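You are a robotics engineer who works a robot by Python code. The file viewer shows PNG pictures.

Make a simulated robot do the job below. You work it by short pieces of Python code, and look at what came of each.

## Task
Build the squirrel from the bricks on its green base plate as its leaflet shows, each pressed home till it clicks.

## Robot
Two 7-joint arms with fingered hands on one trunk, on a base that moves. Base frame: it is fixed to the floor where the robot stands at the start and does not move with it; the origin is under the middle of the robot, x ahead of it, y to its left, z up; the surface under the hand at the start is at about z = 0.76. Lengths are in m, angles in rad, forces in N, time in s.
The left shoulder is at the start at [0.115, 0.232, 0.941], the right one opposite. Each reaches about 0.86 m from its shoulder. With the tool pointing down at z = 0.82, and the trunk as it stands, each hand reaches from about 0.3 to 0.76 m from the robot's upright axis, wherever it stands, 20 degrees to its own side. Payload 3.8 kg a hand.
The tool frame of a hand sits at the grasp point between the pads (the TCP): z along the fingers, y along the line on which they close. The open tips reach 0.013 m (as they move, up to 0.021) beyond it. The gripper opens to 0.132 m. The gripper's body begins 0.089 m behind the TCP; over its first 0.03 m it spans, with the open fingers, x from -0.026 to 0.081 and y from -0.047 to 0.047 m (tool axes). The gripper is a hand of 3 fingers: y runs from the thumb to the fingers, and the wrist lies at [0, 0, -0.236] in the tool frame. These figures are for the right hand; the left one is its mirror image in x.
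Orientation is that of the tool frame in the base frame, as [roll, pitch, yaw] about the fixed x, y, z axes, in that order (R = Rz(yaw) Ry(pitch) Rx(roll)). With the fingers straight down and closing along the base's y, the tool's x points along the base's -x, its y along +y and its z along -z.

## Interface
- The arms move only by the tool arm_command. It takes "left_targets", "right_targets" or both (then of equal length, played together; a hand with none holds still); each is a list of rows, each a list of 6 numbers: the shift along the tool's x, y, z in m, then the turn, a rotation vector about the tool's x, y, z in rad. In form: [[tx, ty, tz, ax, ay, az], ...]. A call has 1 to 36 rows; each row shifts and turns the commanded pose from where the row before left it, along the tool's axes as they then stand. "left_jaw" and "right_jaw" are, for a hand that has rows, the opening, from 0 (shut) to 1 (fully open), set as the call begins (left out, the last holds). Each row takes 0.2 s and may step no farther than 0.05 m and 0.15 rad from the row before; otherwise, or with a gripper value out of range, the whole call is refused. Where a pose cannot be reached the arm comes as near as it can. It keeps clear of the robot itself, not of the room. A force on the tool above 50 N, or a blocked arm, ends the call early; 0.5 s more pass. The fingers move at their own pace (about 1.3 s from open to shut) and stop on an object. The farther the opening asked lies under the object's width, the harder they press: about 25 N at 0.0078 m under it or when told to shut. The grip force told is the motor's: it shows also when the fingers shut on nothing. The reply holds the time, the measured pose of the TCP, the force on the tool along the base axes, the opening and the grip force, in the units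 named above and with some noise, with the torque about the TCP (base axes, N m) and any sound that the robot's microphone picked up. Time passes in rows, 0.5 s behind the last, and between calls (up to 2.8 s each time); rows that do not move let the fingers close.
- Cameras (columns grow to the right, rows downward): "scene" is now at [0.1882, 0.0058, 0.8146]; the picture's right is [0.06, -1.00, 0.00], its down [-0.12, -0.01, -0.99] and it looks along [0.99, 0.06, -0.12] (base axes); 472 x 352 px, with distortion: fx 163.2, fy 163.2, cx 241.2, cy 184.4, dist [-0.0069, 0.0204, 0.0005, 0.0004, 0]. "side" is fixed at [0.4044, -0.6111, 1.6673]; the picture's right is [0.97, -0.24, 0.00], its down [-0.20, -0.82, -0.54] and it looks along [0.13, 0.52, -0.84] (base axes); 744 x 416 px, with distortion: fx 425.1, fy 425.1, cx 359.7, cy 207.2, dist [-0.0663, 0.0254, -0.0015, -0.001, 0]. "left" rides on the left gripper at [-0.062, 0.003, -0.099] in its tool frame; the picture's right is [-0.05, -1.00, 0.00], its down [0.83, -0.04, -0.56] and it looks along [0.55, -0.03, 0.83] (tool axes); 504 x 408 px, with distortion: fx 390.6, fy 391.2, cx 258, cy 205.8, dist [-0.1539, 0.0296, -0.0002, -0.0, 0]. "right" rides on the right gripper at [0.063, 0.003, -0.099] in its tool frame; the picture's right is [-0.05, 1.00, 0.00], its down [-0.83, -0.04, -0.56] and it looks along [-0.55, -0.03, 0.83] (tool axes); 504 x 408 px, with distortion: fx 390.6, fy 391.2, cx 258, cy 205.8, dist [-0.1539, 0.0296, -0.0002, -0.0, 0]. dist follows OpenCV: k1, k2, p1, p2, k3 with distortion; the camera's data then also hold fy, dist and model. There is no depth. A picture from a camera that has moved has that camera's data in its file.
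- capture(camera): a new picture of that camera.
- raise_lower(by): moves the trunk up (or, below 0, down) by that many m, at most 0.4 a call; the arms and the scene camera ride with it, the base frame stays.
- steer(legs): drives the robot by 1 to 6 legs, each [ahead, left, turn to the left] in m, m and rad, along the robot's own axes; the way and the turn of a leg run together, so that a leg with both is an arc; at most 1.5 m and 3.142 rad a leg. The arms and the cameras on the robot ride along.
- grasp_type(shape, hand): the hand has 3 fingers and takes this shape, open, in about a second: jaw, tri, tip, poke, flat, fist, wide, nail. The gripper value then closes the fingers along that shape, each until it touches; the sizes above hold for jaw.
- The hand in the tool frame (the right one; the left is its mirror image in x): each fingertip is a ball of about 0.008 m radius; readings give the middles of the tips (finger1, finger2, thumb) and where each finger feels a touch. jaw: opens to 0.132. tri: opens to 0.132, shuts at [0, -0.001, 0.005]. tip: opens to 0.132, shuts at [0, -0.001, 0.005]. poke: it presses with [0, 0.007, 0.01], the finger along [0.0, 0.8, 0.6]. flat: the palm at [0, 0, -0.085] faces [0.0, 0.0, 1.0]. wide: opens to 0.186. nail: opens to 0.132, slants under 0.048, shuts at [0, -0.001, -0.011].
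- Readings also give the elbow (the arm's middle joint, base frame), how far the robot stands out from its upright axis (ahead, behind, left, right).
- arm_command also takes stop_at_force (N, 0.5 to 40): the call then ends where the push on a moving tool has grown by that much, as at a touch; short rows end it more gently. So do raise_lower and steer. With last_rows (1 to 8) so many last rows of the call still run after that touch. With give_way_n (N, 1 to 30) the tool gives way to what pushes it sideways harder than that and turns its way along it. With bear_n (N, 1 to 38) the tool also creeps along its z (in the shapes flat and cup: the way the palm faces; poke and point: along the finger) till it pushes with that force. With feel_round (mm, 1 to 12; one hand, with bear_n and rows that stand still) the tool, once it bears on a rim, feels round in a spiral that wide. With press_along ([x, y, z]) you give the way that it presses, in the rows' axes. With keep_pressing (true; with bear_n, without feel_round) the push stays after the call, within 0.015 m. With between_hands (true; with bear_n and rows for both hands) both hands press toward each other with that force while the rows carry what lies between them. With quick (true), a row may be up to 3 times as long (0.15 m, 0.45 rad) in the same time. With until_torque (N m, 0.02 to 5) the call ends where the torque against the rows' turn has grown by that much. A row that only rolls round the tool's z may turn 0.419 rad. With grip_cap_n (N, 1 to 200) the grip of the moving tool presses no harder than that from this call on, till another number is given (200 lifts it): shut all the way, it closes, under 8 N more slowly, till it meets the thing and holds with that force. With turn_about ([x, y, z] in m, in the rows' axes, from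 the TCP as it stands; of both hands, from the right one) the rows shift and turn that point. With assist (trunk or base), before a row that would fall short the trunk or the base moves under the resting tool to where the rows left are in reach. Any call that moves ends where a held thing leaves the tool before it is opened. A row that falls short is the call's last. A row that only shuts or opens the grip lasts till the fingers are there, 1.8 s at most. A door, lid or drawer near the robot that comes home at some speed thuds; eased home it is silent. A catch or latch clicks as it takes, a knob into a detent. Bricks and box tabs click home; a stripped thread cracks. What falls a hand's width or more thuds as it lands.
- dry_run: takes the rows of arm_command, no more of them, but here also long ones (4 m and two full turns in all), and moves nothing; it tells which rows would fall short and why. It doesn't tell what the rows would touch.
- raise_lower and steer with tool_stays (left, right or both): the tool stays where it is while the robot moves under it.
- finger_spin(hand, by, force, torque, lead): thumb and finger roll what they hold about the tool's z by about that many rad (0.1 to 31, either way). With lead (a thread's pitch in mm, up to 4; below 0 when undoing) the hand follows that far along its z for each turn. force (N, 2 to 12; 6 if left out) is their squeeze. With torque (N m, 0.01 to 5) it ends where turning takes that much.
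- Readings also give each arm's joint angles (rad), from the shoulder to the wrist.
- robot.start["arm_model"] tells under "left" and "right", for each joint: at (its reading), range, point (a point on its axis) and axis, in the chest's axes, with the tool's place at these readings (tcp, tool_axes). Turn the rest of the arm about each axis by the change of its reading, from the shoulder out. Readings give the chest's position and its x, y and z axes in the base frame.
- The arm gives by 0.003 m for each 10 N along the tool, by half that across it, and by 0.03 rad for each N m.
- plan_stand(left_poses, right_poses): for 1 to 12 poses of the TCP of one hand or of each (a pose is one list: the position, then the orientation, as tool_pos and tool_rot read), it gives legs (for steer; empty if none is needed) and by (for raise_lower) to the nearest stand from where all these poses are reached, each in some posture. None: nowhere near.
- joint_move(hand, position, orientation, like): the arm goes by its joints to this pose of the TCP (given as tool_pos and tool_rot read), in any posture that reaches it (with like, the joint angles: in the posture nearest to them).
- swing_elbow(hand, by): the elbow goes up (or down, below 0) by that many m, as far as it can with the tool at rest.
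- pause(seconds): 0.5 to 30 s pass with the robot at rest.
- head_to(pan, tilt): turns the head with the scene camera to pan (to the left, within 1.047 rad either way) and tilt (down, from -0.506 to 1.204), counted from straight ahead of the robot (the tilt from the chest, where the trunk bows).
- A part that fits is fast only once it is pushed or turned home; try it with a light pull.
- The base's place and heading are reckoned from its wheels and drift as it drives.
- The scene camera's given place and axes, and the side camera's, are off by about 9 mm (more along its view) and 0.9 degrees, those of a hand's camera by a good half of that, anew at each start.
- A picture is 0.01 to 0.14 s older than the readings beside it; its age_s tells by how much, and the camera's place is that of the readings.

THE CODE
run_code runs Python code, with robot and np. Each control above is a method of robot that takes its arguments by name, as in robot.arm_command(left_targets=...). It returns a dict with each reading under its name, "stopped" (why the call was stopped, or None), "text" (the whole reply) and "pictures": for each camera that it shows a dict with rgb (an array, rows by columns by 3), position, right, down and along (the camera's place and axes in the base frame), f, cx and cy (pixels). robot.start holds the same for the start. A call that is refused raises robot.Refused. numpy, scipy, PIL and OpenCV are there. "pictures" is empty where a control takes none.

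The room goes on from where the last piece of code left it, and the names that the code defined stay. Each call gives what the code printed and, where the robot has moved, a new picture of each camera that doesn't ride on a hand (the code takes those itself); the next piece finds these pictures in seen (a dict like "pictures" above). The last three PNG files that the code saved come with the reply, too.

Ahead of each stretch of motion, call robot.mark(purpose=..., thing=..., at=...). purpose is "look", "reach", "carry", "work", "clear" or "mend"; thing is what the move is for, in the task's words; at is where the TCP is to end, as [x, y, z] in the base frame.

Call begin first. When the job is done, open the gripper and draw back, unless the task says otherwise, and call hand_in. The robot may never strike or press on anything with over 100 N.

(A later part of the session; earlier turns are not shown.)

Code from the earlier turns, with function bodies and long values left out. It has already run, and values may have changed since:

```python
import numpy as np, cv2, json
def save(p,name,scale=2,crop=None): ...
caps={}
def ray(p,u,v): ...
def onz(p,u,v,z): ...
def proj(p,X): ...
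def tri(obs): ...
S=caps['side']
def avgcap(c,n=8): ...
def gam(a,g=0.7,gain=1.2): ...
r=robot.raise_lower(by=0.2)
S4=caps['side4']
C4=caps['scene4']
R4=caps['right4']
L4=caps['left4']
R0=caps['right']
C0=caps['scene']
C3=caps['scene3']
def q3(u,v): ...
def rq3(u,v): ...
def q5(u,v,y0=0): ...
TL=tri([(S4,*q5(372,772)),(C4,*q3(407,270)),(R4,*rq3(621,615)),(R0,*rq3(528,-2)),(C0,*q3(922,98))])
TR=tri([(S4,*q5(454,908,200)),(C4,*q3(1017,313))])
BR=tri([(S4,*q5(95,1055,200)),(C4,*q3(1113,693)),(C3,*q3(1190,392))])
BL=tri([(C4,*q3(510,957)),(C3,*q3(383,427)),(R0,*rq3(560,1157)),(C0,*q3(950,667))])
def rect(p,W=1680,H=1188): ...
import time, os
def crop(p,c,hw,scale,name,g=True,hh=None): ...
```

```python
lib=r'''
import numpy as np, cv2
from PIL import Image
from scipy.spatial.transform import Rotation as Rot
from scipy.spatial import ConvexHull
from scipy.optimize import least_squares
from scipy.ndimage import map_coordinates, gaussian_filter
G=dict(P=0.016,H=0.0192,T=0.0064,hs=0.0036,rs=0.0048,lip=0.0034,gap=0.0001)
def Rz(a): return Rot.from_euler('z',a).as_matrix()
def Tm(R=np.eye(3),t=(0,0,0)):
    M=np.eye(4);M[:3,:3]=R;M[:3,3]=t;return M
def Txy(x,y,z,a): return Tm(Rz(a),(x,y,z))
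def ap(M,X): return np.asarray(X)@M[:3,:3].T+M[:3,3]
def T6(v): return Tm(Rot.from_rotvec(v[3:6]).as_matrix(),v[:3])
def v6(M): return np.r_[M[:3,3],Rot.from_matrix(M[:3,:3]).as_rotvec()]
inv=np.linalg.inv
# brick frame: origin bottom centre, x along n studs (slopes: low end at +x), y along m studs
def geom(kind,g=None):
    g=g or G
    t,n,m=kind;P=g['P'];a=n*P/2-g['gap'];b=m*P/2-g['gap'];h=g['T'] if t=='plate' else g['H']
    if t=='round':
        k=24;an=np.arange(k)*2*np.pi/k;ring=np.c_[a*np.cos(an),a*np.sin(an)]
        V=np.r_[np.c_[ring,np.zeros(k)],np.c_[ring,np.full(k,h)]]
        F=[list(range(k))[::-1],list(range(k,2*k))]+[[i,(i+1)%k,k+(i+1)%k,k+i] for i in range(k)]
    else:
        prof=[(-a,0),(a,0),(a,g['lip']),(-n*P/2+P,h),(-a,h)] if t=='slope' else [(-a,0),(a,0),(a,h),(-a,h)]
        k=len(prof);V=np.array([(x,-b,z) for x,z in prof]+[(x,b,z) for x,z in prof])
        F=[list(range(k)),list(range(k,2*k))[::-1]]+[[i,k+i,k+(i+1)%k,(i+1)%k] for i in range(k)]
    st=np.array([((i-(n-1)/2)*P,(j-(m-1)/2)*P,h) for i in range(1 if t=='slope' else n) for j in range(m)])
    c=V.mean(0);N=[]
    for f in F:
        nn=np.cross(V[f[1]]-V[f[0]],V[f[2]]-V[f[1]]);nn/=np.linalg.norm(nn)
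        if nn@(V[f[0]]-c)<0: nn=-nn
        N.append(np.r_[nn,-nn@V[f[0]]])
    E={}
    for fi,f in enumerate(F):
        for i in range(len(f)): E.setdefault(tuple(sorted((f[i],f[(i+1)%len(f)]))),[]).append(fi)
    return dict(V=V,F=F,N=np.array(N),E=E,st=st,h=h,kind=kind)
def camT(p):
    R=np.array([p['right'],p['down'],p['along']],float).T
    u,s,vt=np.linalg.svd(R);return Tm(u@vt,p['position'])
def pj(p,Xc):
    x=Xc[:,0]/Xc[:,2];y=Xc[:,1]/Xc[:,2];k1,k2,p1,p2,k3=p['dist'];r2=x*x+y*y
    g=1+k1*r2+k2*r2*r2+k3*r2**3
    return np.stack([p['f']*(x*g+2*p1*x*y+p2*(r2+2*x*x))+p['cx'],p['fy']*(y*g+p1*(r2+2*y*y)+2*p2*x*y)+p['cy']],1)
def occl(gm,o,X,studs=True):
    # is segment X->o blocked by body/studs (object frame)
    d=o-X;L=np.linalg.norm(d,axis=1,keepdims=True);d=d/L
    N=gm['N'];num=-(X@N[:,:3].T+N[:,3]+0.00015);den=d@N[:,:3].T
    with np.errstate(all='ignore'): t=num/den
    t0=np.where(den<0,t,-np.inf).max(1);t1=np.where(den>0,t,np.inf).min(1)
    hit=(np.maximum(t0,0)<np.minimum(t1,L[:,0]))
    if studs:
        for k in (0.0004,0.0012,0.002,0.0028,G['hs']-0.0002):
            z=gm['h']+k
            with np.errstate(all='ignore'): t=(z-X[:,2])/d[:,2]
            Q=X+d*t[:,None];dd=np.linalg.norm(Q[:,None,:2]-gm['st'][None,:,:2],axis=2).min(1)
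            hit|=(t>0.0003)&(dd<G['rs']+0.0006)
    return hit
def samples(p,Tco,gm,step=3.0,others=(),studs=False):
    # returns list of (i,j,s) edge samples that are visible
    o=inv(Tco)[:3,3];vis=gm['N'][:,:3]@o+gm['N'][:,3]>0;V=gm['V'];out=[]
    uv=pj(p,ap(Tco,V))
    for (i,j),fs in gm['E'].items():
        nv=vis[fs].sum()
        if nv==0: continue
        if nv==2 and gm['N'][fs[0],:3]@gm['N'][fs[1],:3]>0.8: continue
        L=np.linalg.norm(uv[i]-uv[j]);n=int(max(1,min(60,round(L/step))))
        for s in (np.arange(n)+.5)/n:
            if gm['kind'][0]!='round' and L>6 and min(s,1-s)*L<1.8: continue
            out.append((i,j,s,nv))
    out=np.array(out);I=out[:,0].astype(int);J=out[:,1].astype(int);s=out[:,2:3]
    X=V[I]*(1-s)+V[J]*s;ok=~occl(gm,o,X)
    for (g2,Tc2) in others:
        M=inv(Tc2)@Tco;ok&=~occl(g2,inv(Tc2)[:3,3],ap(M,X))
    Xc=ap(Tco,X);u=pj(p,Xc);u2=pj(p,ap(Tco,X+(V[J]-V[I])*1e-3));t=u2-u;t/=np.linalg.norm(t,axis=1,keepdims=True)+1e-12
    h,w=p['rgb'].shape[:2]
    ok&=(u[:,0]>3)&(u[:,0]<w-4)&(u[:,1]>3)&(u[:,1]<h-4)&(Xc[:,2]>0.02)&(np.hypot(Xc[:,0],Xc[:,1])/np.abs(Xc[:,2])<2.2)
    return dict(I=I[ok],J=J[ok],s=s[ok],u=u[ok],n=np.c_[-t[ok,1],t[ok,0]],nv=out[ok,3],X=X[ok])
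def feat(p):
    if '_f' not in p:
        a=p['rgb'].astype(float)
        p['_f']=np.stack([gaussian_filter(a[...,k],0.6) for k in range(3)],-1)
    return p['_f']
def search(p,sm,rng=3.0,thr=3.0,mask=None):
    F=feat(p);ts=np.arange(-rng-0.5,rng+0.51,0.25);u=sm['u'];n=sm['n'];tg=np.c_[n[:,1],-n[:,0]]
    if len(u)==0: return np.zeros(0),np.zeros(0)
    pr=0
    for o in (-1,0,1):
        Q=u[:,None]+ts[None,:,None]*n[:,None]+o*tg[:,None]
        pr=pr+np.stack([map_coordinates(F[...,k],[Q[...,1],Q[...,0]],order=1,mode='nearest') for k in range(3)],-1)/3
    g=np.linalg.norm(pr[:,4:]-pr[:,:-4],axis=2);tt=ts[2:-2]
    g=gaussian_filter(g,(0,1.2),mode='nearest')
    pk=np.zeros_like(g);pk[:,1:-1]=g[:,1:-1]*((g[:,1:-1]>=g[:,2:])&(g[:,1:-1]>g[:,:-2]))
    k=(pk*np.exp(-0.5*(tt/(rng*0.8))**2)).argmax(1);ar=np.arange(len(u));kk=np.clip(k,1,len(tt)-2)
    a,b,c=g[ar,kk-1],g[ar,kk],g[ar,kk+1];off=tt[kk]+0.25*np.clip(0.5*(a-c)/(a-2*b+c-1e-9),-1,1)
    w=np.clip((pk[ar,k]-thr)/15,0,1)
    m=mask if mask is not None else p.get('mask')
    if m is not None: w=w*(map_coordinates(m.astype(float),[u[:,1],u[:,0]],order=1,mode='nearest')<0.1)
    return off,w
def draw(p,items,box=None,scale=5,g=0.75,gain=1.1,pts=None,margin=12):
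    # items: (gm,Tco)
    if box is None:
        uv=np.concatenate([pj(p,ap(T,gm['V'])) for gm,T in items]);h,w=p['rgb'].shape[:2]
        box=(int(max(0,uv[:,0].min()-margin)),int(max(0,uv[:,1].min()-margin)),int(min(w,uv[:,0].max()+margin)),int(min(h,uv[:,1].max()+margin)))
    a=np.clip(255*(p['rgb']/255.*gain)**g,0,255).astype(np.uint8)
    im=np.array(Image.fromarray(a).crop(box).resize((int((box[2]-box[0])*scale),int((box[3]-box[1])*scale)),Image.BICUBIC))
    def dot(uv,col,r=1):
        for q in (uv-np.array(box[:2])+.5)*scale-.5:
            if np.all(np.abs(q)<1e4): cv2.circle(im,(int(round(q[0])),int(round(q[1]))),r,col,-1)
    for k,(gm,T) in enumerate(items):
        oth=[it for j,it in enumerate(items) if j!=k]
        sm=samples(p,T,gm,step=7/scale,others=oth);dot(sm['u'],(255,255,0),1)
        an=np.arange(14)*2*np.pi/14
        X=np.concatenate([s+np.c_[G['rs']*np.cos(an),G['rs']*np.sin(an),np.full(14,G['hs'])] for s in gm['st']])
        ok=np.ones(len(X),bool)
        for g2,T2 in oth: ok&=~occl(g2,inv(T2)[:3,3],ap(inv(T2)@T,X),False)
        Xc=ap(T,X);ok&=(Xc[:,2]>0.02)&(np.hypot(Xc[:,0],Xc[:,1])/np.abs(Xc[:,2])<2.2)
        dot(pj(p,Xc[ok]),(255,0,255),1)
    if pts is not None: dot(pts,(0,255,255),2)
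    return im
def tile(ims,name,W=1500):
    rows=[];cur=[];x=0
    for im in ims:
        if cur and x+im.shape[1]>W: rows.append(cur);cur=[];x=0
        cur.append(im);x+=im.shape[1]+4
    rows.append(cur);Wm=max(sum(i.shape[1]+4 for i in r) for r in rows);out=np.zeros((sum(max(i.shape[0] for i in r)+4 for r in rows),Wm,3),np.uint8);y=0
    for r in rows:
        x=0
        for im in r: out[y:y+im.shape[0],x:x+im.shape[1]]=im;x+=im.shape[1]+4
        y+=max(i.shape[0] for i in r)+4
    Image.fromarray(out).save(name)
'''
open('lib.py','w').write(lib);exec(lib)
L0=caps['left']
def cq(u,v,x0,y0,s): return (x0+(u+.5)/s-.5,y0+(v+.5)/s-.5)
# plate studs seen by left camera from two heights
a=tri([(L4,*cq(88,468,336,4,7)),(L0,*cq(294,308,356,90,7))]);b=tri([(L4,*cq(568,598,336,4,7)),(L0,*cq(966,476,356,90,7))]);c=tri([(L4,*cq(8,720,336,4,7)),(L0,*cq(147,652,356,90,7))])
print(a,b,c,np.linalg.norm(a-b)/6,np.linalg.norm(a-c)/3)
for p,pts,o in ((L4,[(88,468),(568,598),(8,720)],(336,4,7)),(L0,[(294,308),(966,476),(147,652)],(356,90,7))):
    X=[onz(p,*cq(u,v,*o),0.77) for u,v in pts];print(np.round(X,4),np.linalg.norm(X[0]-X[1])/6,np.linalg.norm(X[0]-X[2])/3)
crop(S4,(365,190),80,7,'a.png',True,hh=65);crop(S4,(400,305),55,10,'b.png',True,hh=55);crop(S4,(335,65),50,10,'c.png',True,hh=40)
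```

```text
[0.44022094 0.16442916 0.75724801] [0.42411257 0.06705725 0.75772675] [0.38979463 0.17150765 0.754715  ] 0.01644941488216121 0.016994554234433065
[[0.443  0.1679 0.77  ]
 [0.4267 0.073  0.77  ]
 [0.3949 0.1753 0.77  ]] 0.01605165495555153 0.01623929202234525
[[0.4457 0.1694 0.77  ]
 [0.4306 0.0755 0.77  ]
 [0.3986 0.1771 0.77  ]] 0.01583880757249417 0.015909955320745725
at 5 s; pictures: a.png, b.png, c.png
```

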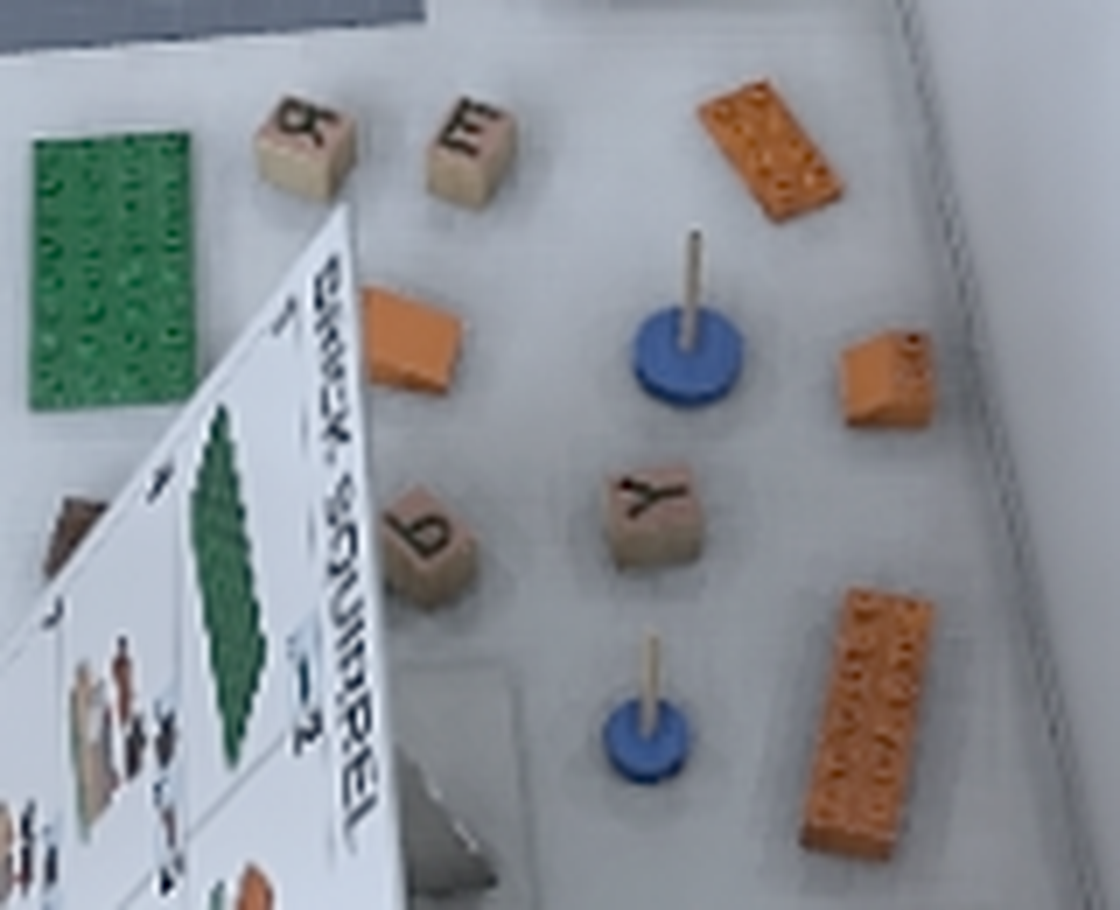

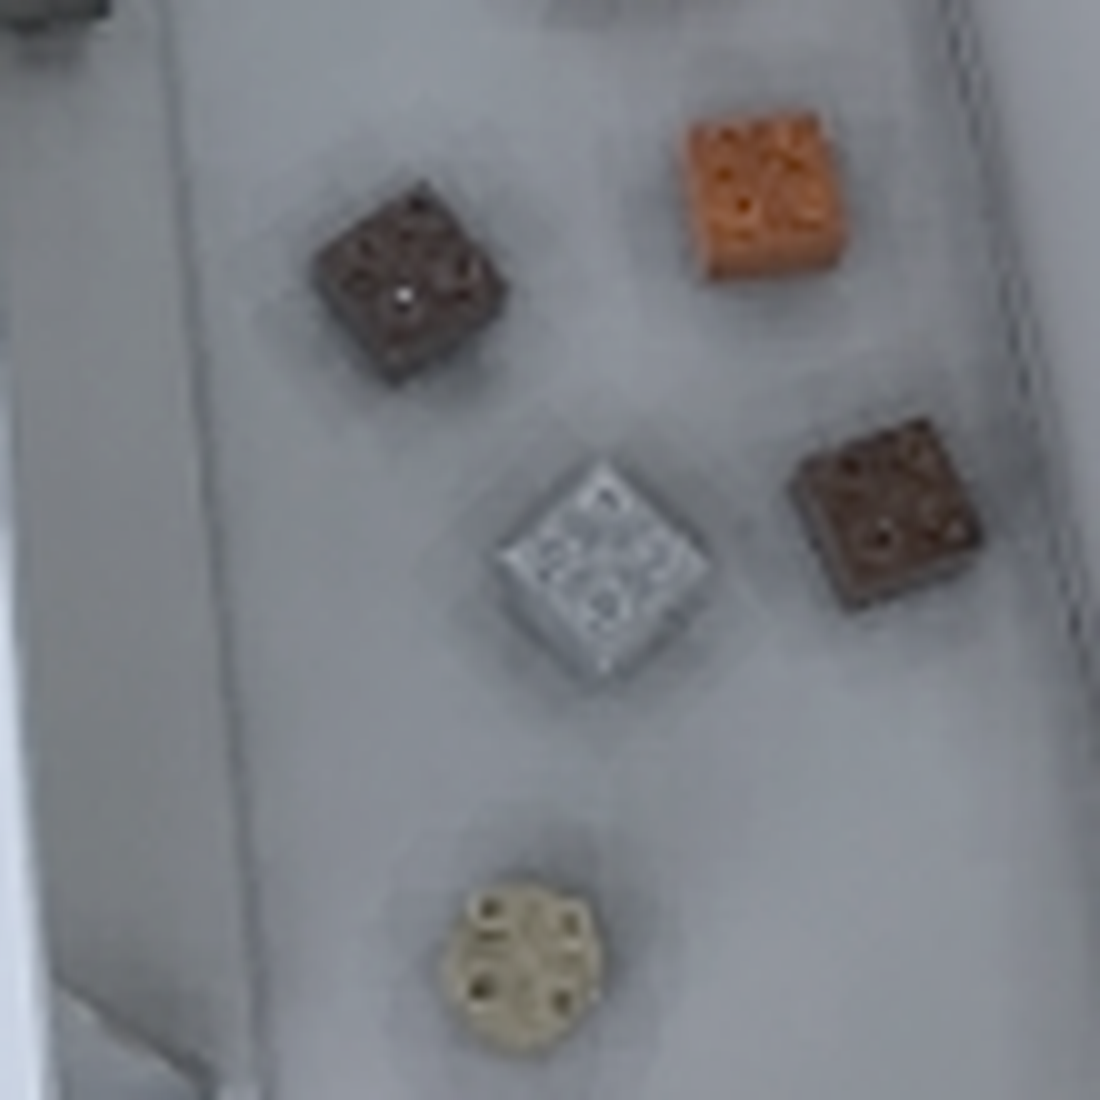

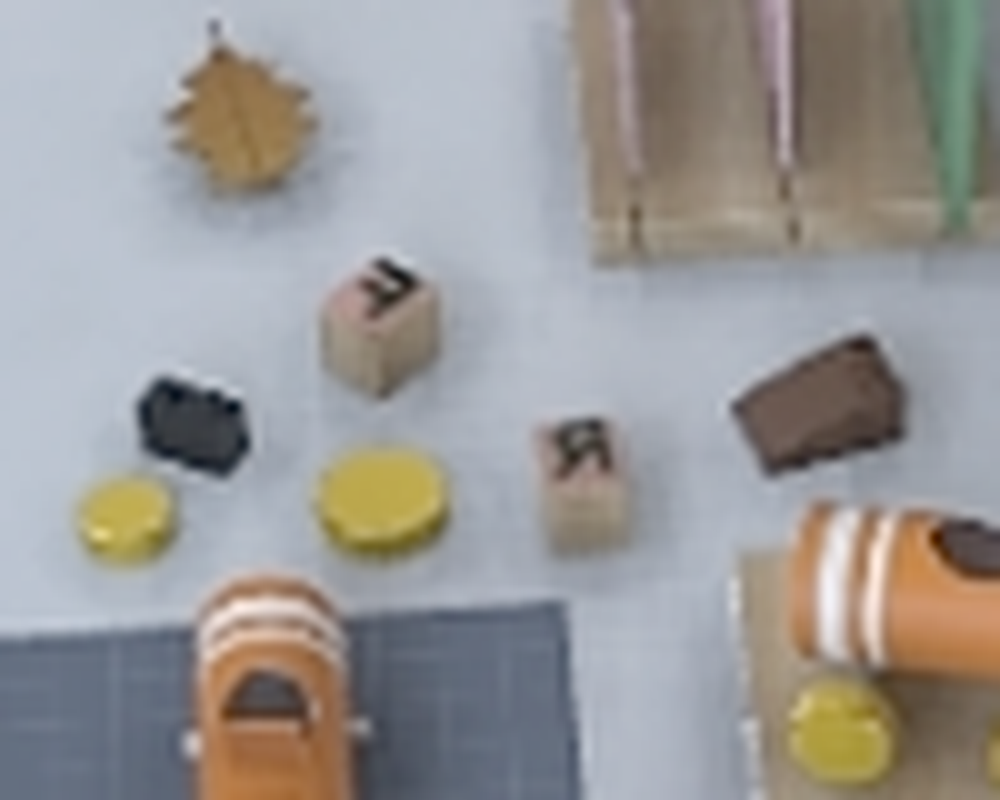

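```python
KIND=dict(base=('plate',8,4),oslope2=('slope',2,2),o2x6=('brick',6,2),white=('brick',2,2),br2x4=('brick',4,2),oplate=('plate',4,2),br1=('brick',2,2),
  tan=('round',2,2),o2x2=('brick',2,2),br2=('brick',2,2),oslope3=('slope',3,2),black=('brick',1,2),bslope=('slope',3,2))
GM={k:geom(v) for k,v in KIND.items()}
for p,c in ((S,'side'),(S4,'side'),(L0,'left'),(L4,'left'),(R0,'right'),(R4,'right'),(C0,'scene'),(C3,'scene'),(C4,'scene')): p['cam']=c
T_=G['T'];FLt,FLb,FRt,FRb,NRb,NRt,NLt,NLb=[.064,-.032,T_],[.064,-.032,0],[-.064,-.032,T_],[-.064,-.032,0],[-.064,.032,0],[-.064,.032,T_],[.064,.032,T_],[.064,.032,0]
pobs=[(S4,FLt,cq(190,131,285,125,7)),(S4,NLt,cq(32,141,285,125,7)),(S4,NRb,cq(30,410,285,125,7)),
(L4,FLb,cq(50,408,336,4,7)),(L4,FRt,cq(686,583,336,4,7)),(L4,NRt,cq(557,884,336,4,7)),(L0,FLb,cq(235,205,356,90,7)),(L0,NLt,cq(62,677,356,90,7)),
(R4,FLt,rq3(155,953)),(R4,FRt,rq3(391,990)),(R4,NRb,rq3(360,1119)),(R4,NLb,rq3(116,1072)),(R0,FRt,rq3(246,835)),(R0,NRb,rq3(188,1017)),
(C0,NLb,cq(52,316,105,150,6)),(C0,NRb,cq(568,357,105,150,6)),(C0,FRb,cq(678,293,105,150,6)),(C4,FRt,q3(175,903))]
fpts={'TL':[(S4,q5(372,772)),(C4,q3(407,270)),(R4,rq3(621,615)),(R0,rq3(528,-2)),(C0,q3(922,98))],
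'TR':[(S4,q5(454,908,200)),(C4,q3(1017,313))],'BR':[(S4,q5(95,1055,200)),(C4,q3(1113,693)),(C3,q3(1190,392))],
'BL':[(C4,q3(510,957)),(C3,q3(383,427)),(R0,rq3(560,1157)),(C0,q3(950,667))],
'top1':[(S4,cq(695,232,285,125,7)),(C0,cq(822,38,105,150,6)),(R0,rq3(343,299)),(R4,rq3(448,596)),(C4,q3(275,582)),(C3,q3(135,229))],
'top2':[(S4,cq(652,632,285,125,7)),(C0,cq(1232,38,105,150,6))]}
CAMS=['side','scene','left','right'];SIG={'side':[.006,.006,.012,.01,.01,.01],'scene':[.006,.006,.012,.01,.01,.01],'left':[.003,.003,.006,.005,.005,.005],'right':[.003,.003,.006,.005,.005,.005]}
CAL={c:np.zeros(6) for c in CAMS}
def Twc(p,cal=None): return camT(p)@T6((cal or CAL)[p['cam']])
FP={k:tri([(p,*uv) for p,uv in v]) for k,v in fpts.items()}
def res0(x):
    cal={c:x[6*i:6*i+6] for i,c in enumerate(CAMS)};r=[cal[c]/SIG[c] for c in CAMS]
    Tb=Txy(*x[24:28])
    for p,X,uv in pobs: r.append((pj(p,ap(inv(Twc(p,cal))@Tb,[X]))[0]-uv)/0.6)
    for i,(k,v) in enumerate(fpts.items()):
        for p,uv in v: r.append((pj(p,ap(inv(Twc(p,cal)),[x[28+3*i:31+3*i]]))[0]-uv)/0.6)
    return np.concatenate(r)
x0=np.r_[np.zeros(24),0.414,0.115,0.76,1.414,np.concatenate(list(FP.values()))]
s=least_squares(res0,x0,loss='soft_l1',x_scale=0.01);x=s.x
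CAL={c:x[6*i:6*i+6] for i,c in enumerate(CAMS)};print({c:v.round(4) for c,v in CAL.items()});print(x[24:28]);FP={k:x[28+3*i:31+3*i] for i,k in enumerate(fpts)};print(FP)
print(np.round(s.fun[24:],1))
ZT=x[26];OBJ={'base':np.r_[x[24:26],x[27]]}
def onzc(p,uv,z,T=None):
    T=Twc(p) if T is None else T
    q=dict(p);q['position']=T[:3,3];q['right'],q['down'],q['along']=T[:3,0],T[:3,1],T[:3,2];return onz(q,uv[0],uv[1],z)
def init(p,c,a,b,z):
    C=onzc(p,c,ZT+z);A=onzc(p,a,ZT+z);B=onzc(p,b,ZT+z);return np.r_[C[:2],np.arctan2(*(B-A)[[1,0]])]
A_=lambda u,v:cq(u,v,285,125,7);B_=lambda u,v:cq(u,v,345,250,10);C_=lambda u,v:cq(u,v,285,25,10)
OBJ['oslope2']=init(S4,A_(888,380),A_(932,424),A_(848,426),.009)
OBJ['o2x6']=init(S4,A_(868,724),A_(892,858),A_(934,625),.01)
OBJ['oplate']=init(S4,A_(770,150),A_(842,190),A_(768,80),.004)
OBJ['white']=init(S4,B_(603,570),B_(500,557),B_(603,460),.012)
OBJ['br1']=init(S4,B_(410,285),B_(313,262),B_(422,182),.01)
OBJ['br2']=init(S4,B_(885,515),B_(800,460),B_(925,420),.01)
OBJ['o2x2']=init(S4,B_(765,197),B_(688,122),B_(818,112),.01)
OBJ['tan']=init(S4,B_(524,965),B_(482,990),B_(563,1000),.011)
OBJ['black']=init(L4,(90,27.5),(76,34),(86,42),.01)
OBJ['bslope']=init(S4,C_(820,408),C_(903,437),C_(770,475),.007)
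OBJ['oslope3']=init(L4,cq(770,175,336,4,7),cq(617,235,336,4,7),cq(775,10,336,4,7),.008)
OBJ['br2x4']=init(L4,cq(982,780,336,4,7),cq(808,865,336,4,7),cq(1000,597,336,4,7),.01)
def TO(k,o=None,z=None): o=OBJ[k] if o is None else o; return Txy(o[0],o[1],ZT if z is None else z,o[2])
views=[(S4,[k for k in KIND if k not in('br2x4','oslope3')]),(L4,['base','oslope3','br2x4','black']),(L0,['base']),(R4,['base','oslope3','br2x4','oplate','oslope2','br2','o2x2']),(R0,['base','br2x4','oslope3','oslope2']),(C0,['base','br2x4','oslope3','oslope2']),(C3,['br2x4']),(C4,['br2x4','oslope3','oplate','oslope2'])]
tile([draw(p,[(GM[k],inv(Twc(p))@TO(k))],scale=5 if p is S4 else 3,margin=6) for p,ks in views for k in ks],'a.png')
```

```text
{'side': array([-0.0023, -0.0039,  0.0032, -0.0061, -0.0044,  0.0103]), 'scene': array([ 0.0044,  0.0006, -0.0035,  0.0068,  0.0055, -0.0152]), 'left': array([-0.0019, -0.0009, -0.0095,  0.007 , -0.0044,  0.0008]), 'right': array([ 0.0007, -0.0022, -0.0126,  0.0026,  0.0149, -0.0021])}
[0.41740382 0.11946603 0.76076291 1.39955259]
{'TL': array([ 0.4798617 , -0.08514808,  1.02607682]), 'TR': array([ 0.41162   , -0.49685952,  1.02585835]), 'BR': array([ 0.26571965, -0.47129458,  0.76576087]), 'BL': array([ 0.33183041, -0.06082512,  0.76492289]), 'top1': array([0.61901411, 0.02251028, 0.83864205]), 'top2': array([ 0.55954742, -0.13174884,  0.83744238])}
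[ 0.5 -0.2 -0.5  0.1 -0.2  1.3  0.4 -1.3 -0.   0.  -0.6  0.3 -0.  -0.
  0.   0.4  0.5  3.3 -0.   0.6 -0.1 -3.1 -0.3 -1.8  0.9  2.6 -0.8 -1.2
  0.   0.2 -1.   0.1  0.2  0.6 -0.1 -2.   0.1 -0.6 -0.4  0.1 -0.4 -0.2
 -0.   0.   0.   0.1  0.  -0.   0.   0.  -0.2 -0.3  0.6 -1.5 -0.2  0.8
  0.2  0.3 -0.2  0.9  0.3  0.3  0.8 -1.2  0.2  0.1  0.4  0.1  0.  -0.8
  0.2  0.7 -0.2 -0.1  0.2 -0.3 -0.   0.1 -0.1 -0. ]
at 5 s; pictures: a.png
```

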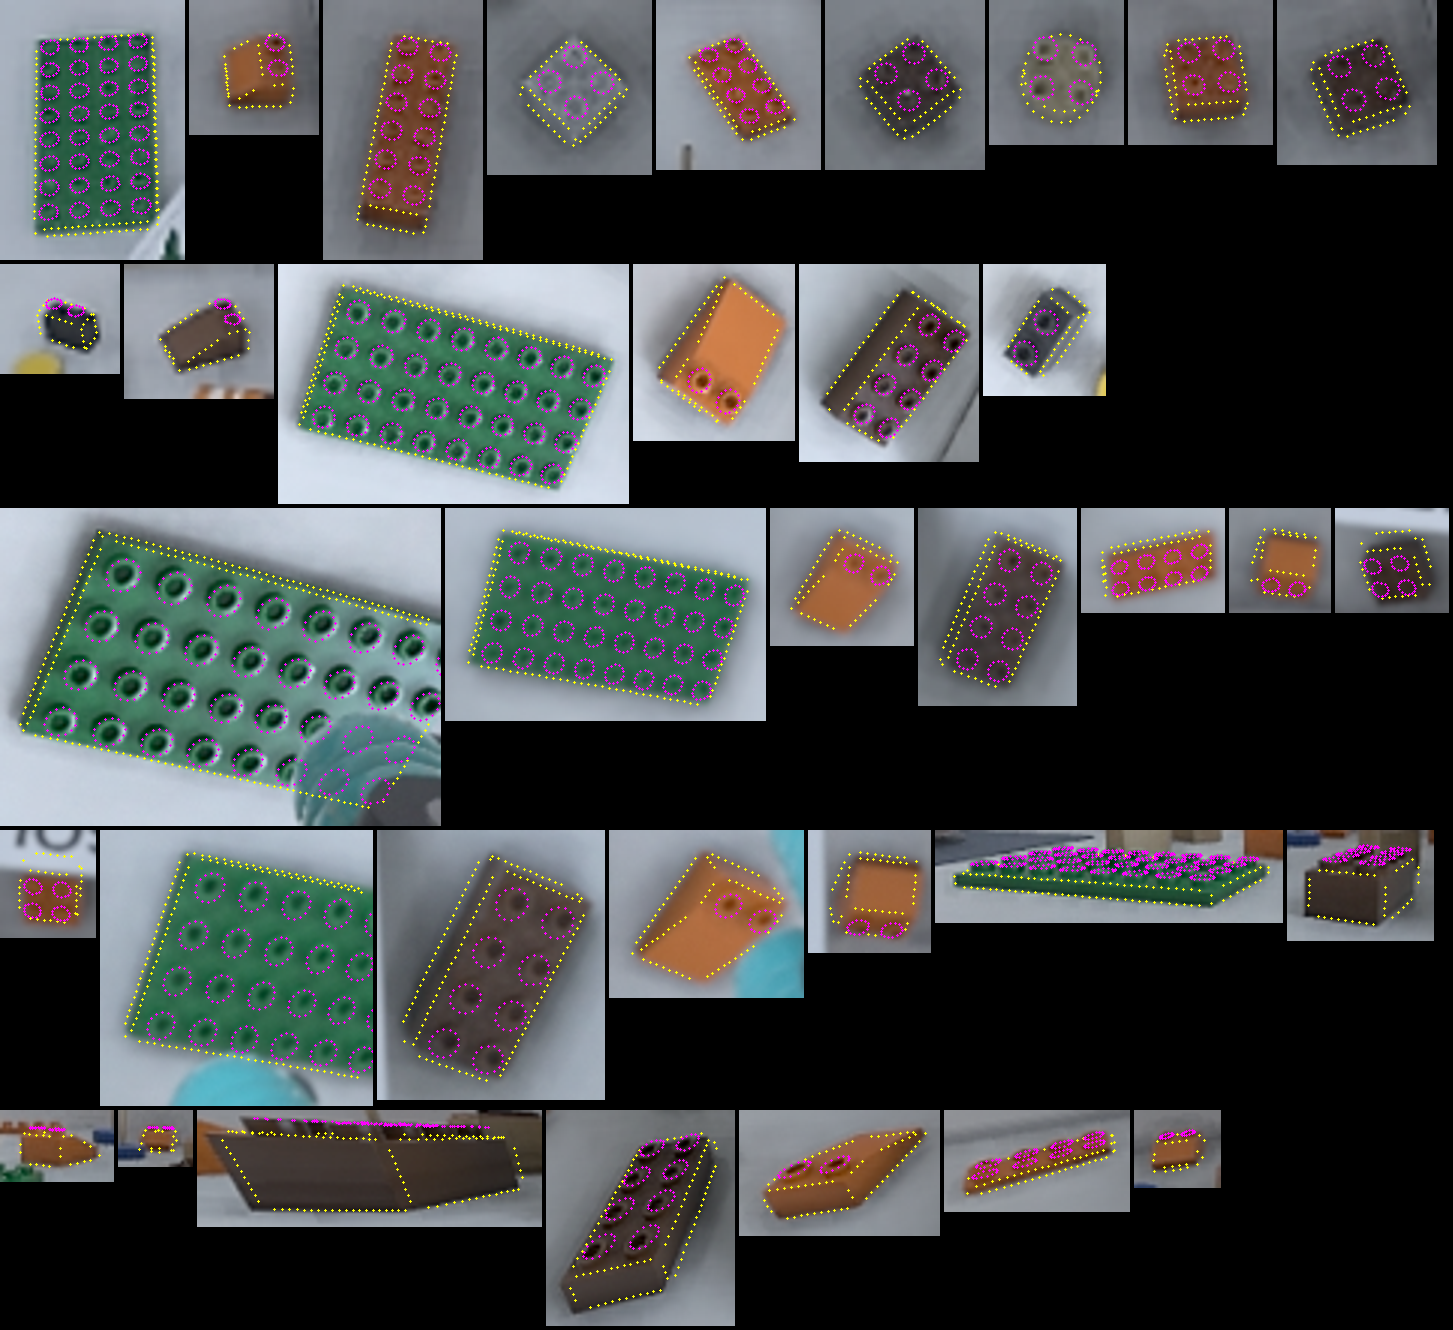

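```python
def tealmask(p):
    a=p['rgb'].astype(float);m=((a[...,2]-a[...,0]>28)&(a[...,1]-a[...,0]>22)&(a[...,2]>a[...,1]-14)).astype(np.uint8)
    m=cv2.morphologyEx(m,cv2.MORPH_OPEN,np.ones((3,3)));return cv2.dilate(m,np.ones((9,9)))>0
for p in (L0,L4,R0,R4): p['mask']=tealmask(p)
def collect(p,k,Tco,rng,others=(),gm=None):
    sm=samples(p,Tco,gm or GM[k],step=2.5,others=others);off,w=search(p,sm,rng);w=w*np.where(sm['nv']==2,0.5,1)
    ok=w>0.02;o={q:v[ok] for q,v in sm.items()};o['m']=o['u']+o['n']*off[ok,None];o['w']=w[ok];return o
def eres(p,Tco,V,o): return ((pj(p,ap(Tco,V[o['I']]*(1-o['s'])+V[o['J']]*o['s']))-o['m'])*o['n']).sum(1)*o['w']
names=list(KIND)
for it,rng in enumerate((4,3,2,1.5)):
    if it==0: DP=np.zeros((len(views),6));gx=np.array([G['H'],G['T'],G['lip']])
    ob=[(i,p,k,collect(p,k,inv(Twc(p)@T6(DP[i]))@TO(k),rng)) for i,(p,ks) in enumerate(views) for k in ks]
    def un(x):
        return {c:x[6*i:6*i+6] for i,c in enumerate(CAMS)},x[24],x[25:28],{k:x[28+3*i:31+3*i] for i,k in enumerate(names)},x[67:67+18].reshape(6,3),x[85:].reshape(-1,6)
    def res(x):
        cal,z,gx,O,fp,dp=un(x);g=dict(G,H=gx[0],T=gx[1],lip=gx[2]);Vs={kd:geom(kd,g)['V'] for kd in set(KIND.values())}
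        Tc=[inv(Twc(p,cal)@T6(dp[i])) for i,(p,_) in enumerate(views)]
        r=[cal[c]/SIG[c] for c in CAMS]+[(dp/np.array([.0004]*3+[.001]*3)).ravel()]
        for i,p,k,o in ob: r.append(eres(p,Tc[i]@TO(k,O[k],z),Vs[KIND[k]],o)/1.2)
        for j,(k,v) in enumerate(fpts.items()):
            for p,uv in v:
                i=[q is p for q,_ in views].index(True);r.append((pj(p,ap(Tc[i],[fp[j]]))[0]-uv)/0.7)
        return np.concatenate(r)
    x0=np.r_[np.concatenate([CAL[c] for c in CAMS]),ZT,gx,np.concatenate([OBJ[k] for k in names]),np.concatenate(list(FP.values())),DP.ravel()]
    s=least_squares(res,x0,loss='soft_l1',f_scale=0.7,x_scale=0.002,max_nfev=12)
    CAL,ZT,gx,OBJ,fp,DP=un(s.x);FP=dict(zip(fpts,fp));print(s.cost,ZT,gx)
print({c:v.round(4) for c,v in CAL.items()});print(DP.round(4))
th=-0.16
def UV(X,th=None):
    th=TH if th is None else th;X=np.array(X,float);return np.r_[Rz(-th)[:2,:2]@X[:2],X[2:]]
edge=[onzc(L4,q,ZT) for q in [(2,81.5),(250,124),(500,178)]]+[onzc(R4,rq3(0,1157),ZT),onzc(R4,rq3(350,1220),ZT),onzc(C4,q3(470,1052),ZT),onzc(C4,q3(1310,640),ZT)]
wall=[onzc(R4,rq3(*q),ZT) for q in [(230,492),(700,535),(1310,588)]]+[onzc(R0,rq3(*q),ZT) for q in [(260,262),(500,273)]]+[onzc(S4,q,ZT) for q in [A_(935,160),A_(1100,890),B_(1030,380),q5(1068,1070,200),q5(660,105)]]
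edge=np.array(edge);wall=np.array(wall);TH=-np.arctan(np.polyfit(edge[:,1],edge[:,0],1)[0]);print('TH',TH,-np.arctan(np.polyfit(wall[:,1],wall[:,0],1)[0]))
print('edge',[UV(e)[:2].round(3) for e in edge]);print('wall',[UV(e)[:2].round(3) for e in wall])
for k in names: print(k,OBJ[k].round(4),'uv',UV(OBJ[k])[:2].round(3),'yaw in table',np.degrees(OBJ[k][2]-TH).round(1))
for k in FP: print(k,UV(FP[k]).round(3))
tile([draw(p,[(GM[k],inv(Twc(p)@T6(DP[i]))@TO(k))],scale=5 if p is S4 else 3,margin=6) for i,(p,ks) in enumerate(views) for k in ks],'a.png')
```

```text
195.30394797236195 0.7601005470787378 [0.01935735 0.00514331 0.00522596]
124.91975032669616 0.7600568040041826 [0.01891494 0.00507849 0.0054152 ]
68.82195393968895 0.7600016884576017 [0.01897145 0.00588815 0.00552322]
53.04911067937109 0.7598159203264273 [0.01897478 0.00590186 0.00581061]
{'side': array([-0.0015, -0.0034,  0.001 , -0.0051, -0.0044,  0.0049]), 'scene': array([ 0.0038,  0.0002, -0.0035,  0.0038,  0.0058, -0.0175]), 'left': array([-0.0014, -0.0001, -0.0034,  0.0116, -0.0035,  0.0002]), 'right': array([ 0.0024, -0.001 , -0.0127,  0.0068,  0.0106,  0.0001])}
[[-0.     -0.      0.     -0.     -0.      0.    ]
 [-0.     -0.0001 -0.      0.0005 -0.0001 -0.0001]
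 [ 0.      0.0001  0.     -0.0003  0.      0.0001]
 [ 0.0001  0.     -0.0003  0.0001  0.0006  0.0002]
 [-0.     -0.      0.0003  0.     -0.0003 -0.0002]
 [ 0.0001  0.     -0.0001 -0.0001  0.0001 -0.0002]
 [-0.      0.0002  0.     -0.0002 -0.0001  0.0002]
 [-0.     -0.0002  0.      0.0004  0.     -0.0001]]
TH -0.15692487396698743 -0.15858913963968568
edge [array([0.316, 0.692]), array([0.317, 0.345]), array([ 0.318, -0.053]), array([0.314, 0.295]), array([0.318, 0.114]), array([0.316, 0.007]), array([ 0.316, -0.673])]
wall [array([0.719, 0.31 ]), array([0.716, 0.004]), array([ 0.717, -0.369]), array([0.716, 0.221]), array([0.715, 0.096]), array([0.718, 0.21 ]), array([ 0.722, -0.111]), array([ 0.718, -0.202]), array([ 0.718, -0.466]), array([0.721, 0.794])]
base [0.4172 0.1204 1.4055] uv [0.393 0.184] yaw in table 89.5
oslope2 [ 0.6872 -0.009   2.8977] uv [0.68  0.098] yaw in table 175.0
o2x6 [ 0.6363 -0.1466  1.1129] uv [ 0.651 -0.045] yaw in table 72.8
white [ 0.5678 -0.3332  0.5232] uv [ 0.613 -0.24 ] yaw in table 39.0
br2x4 [ 0.4054 -0.0181 -0.3966] uv [0.403 0.045] yaw in table -13.7
oplate [0.6791 0.1135 1.7887] uv [0.653 0.218] yaw in table 111.5
br1 [ 0.5455 -0.2585  0.3474] uv [ 0.579 -0.17 ] yaw in table 28.9
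tan [ 0.5267 -0.4128  0.3618] uv [ 0.585 -0.325] yaw in table 29.7
o2x2 [ 0.6302 -0.2577 -0.1756] uv [ 0.663 -0.156] yaw in table -1.1
br2 [ 0.6331 -0.3365  0.1067] uv [ 0.678 -0.233] yaw in table 15.1
oslope3 [ 0.5135  0.0553 -0.444 ] uv [0.499 0.135] yaw in table -16.4
black [ 0.4911  0.4921 -2.2656] uv [0.408 0.563] yaw in table -120.8
bslope [ 0.6869  0.4527 -3.0601] uv [0.608 0.555] yaw in table -166.3
TL [ 0.488 -0.009  1.026]
TR [ 0.486 -0.427  1.026]
BR [ 0.338 -0.426  0.766]
BL [ 0.337 -0.008  0.765]
top1 [0.608 0.119 0.837]
top2 [ 0.574 -0.042  0.837]
at 5 s; pictures: a.png
```

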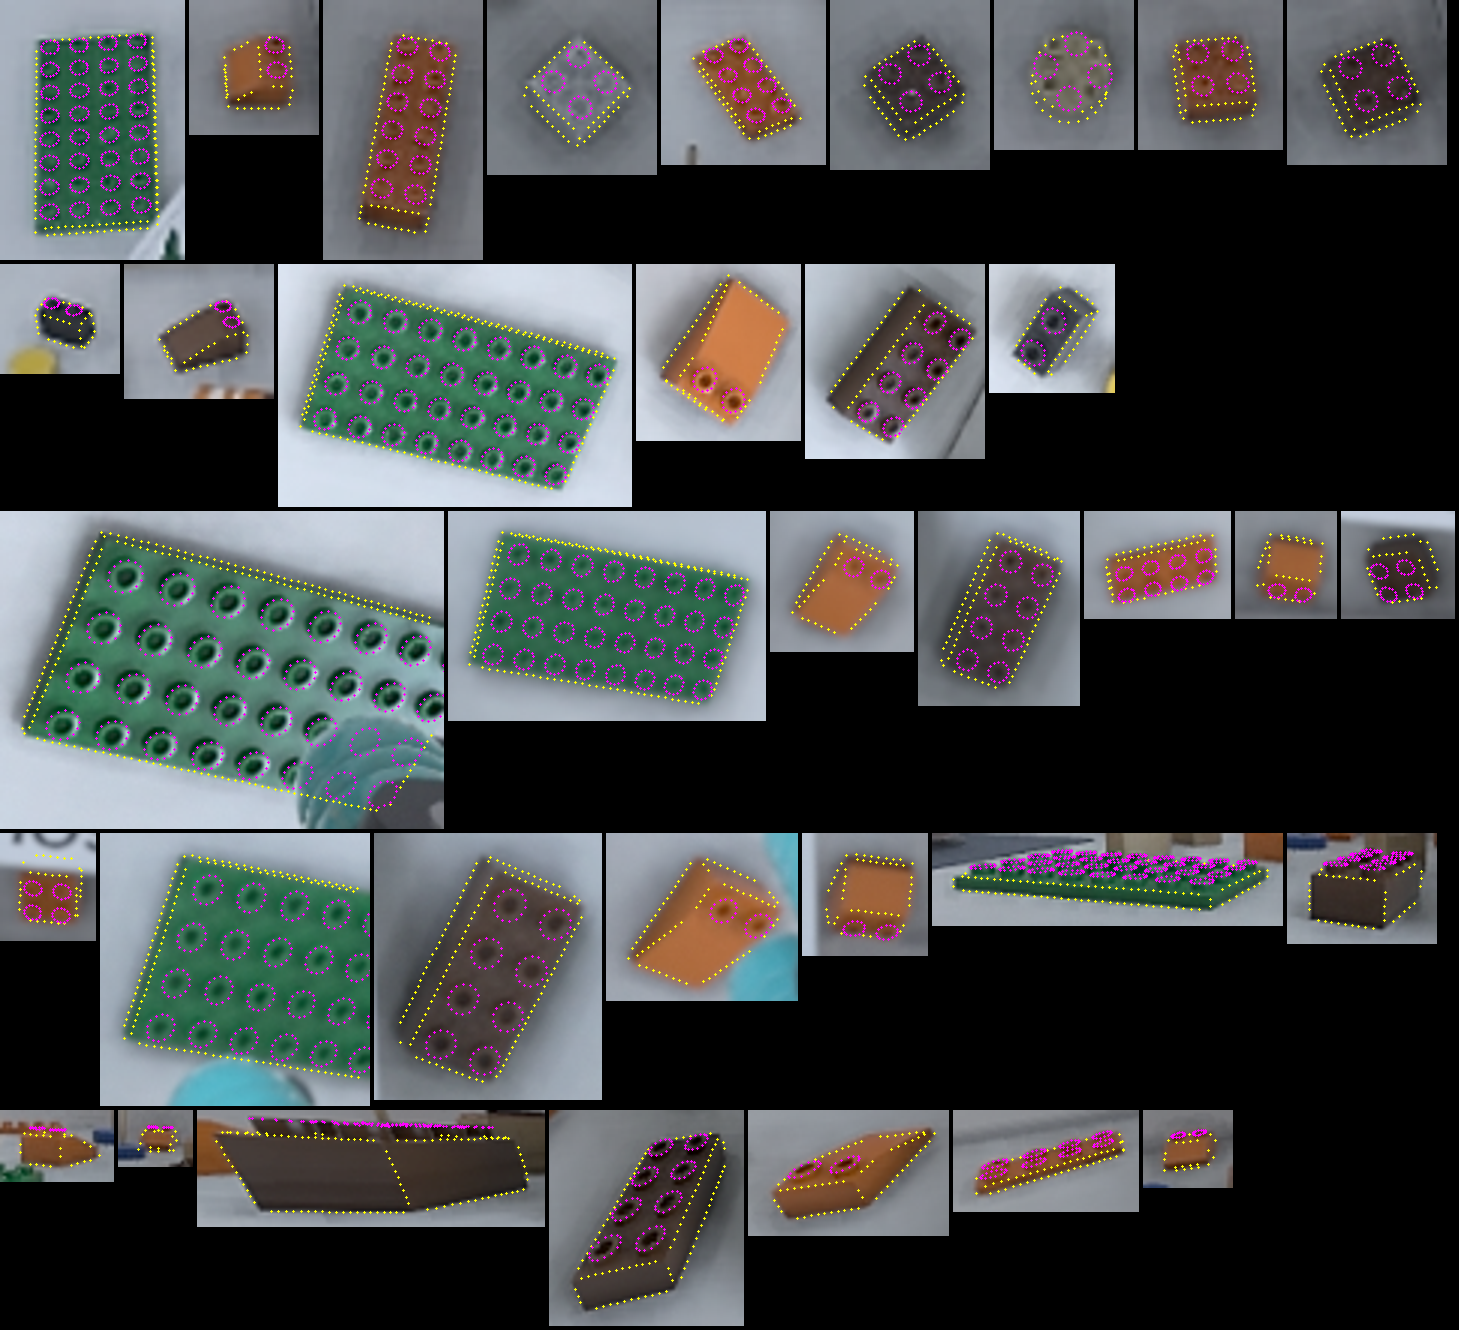

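```python
def TT(r,h): return Tm(Rot.from_euler('xyz',r[h+'_tool_rot']).as_matrix(),r[h+'_tool_pos'])
def gridov(p,T,box,scale,plane='xz'):
    im=draw(p,[],box=box,scale=scale);Tc=inv(Twc(p))@T
    for z in np.arange(-0.28,0.021,0.02):
        for x in np.arange(-0.1,0.101,0.02):
            X=[x,0,z] if plane=='xz' else [0,x,z]
            q=(pj(p,ap(Tc,[X]))[0]-box[:2]+.5)*scale-.5
            cv2.circle(im,(int(q[0]),int(q[1])),3 if abs(x)<1e-6 or abs(round(z*10)-z*10)<1e-6 else 2,(255,0,0) if abs(x)<1e-6 else (255,255,0),-1)
    return im
Tl0=TT(robot.start,'left');Tr0=TT(robot.start,'right')
tile([gridov(S,Tl0,(270,0,360,90),8),gridov(C0,Tl0,(20,0,170,110),5,'yz')],'a.png')
tile([gridov(S,Tr0,(180,50,320,230),6)],'b.png')
```

```text
at 5 s; pictures: a.png, b.png
```

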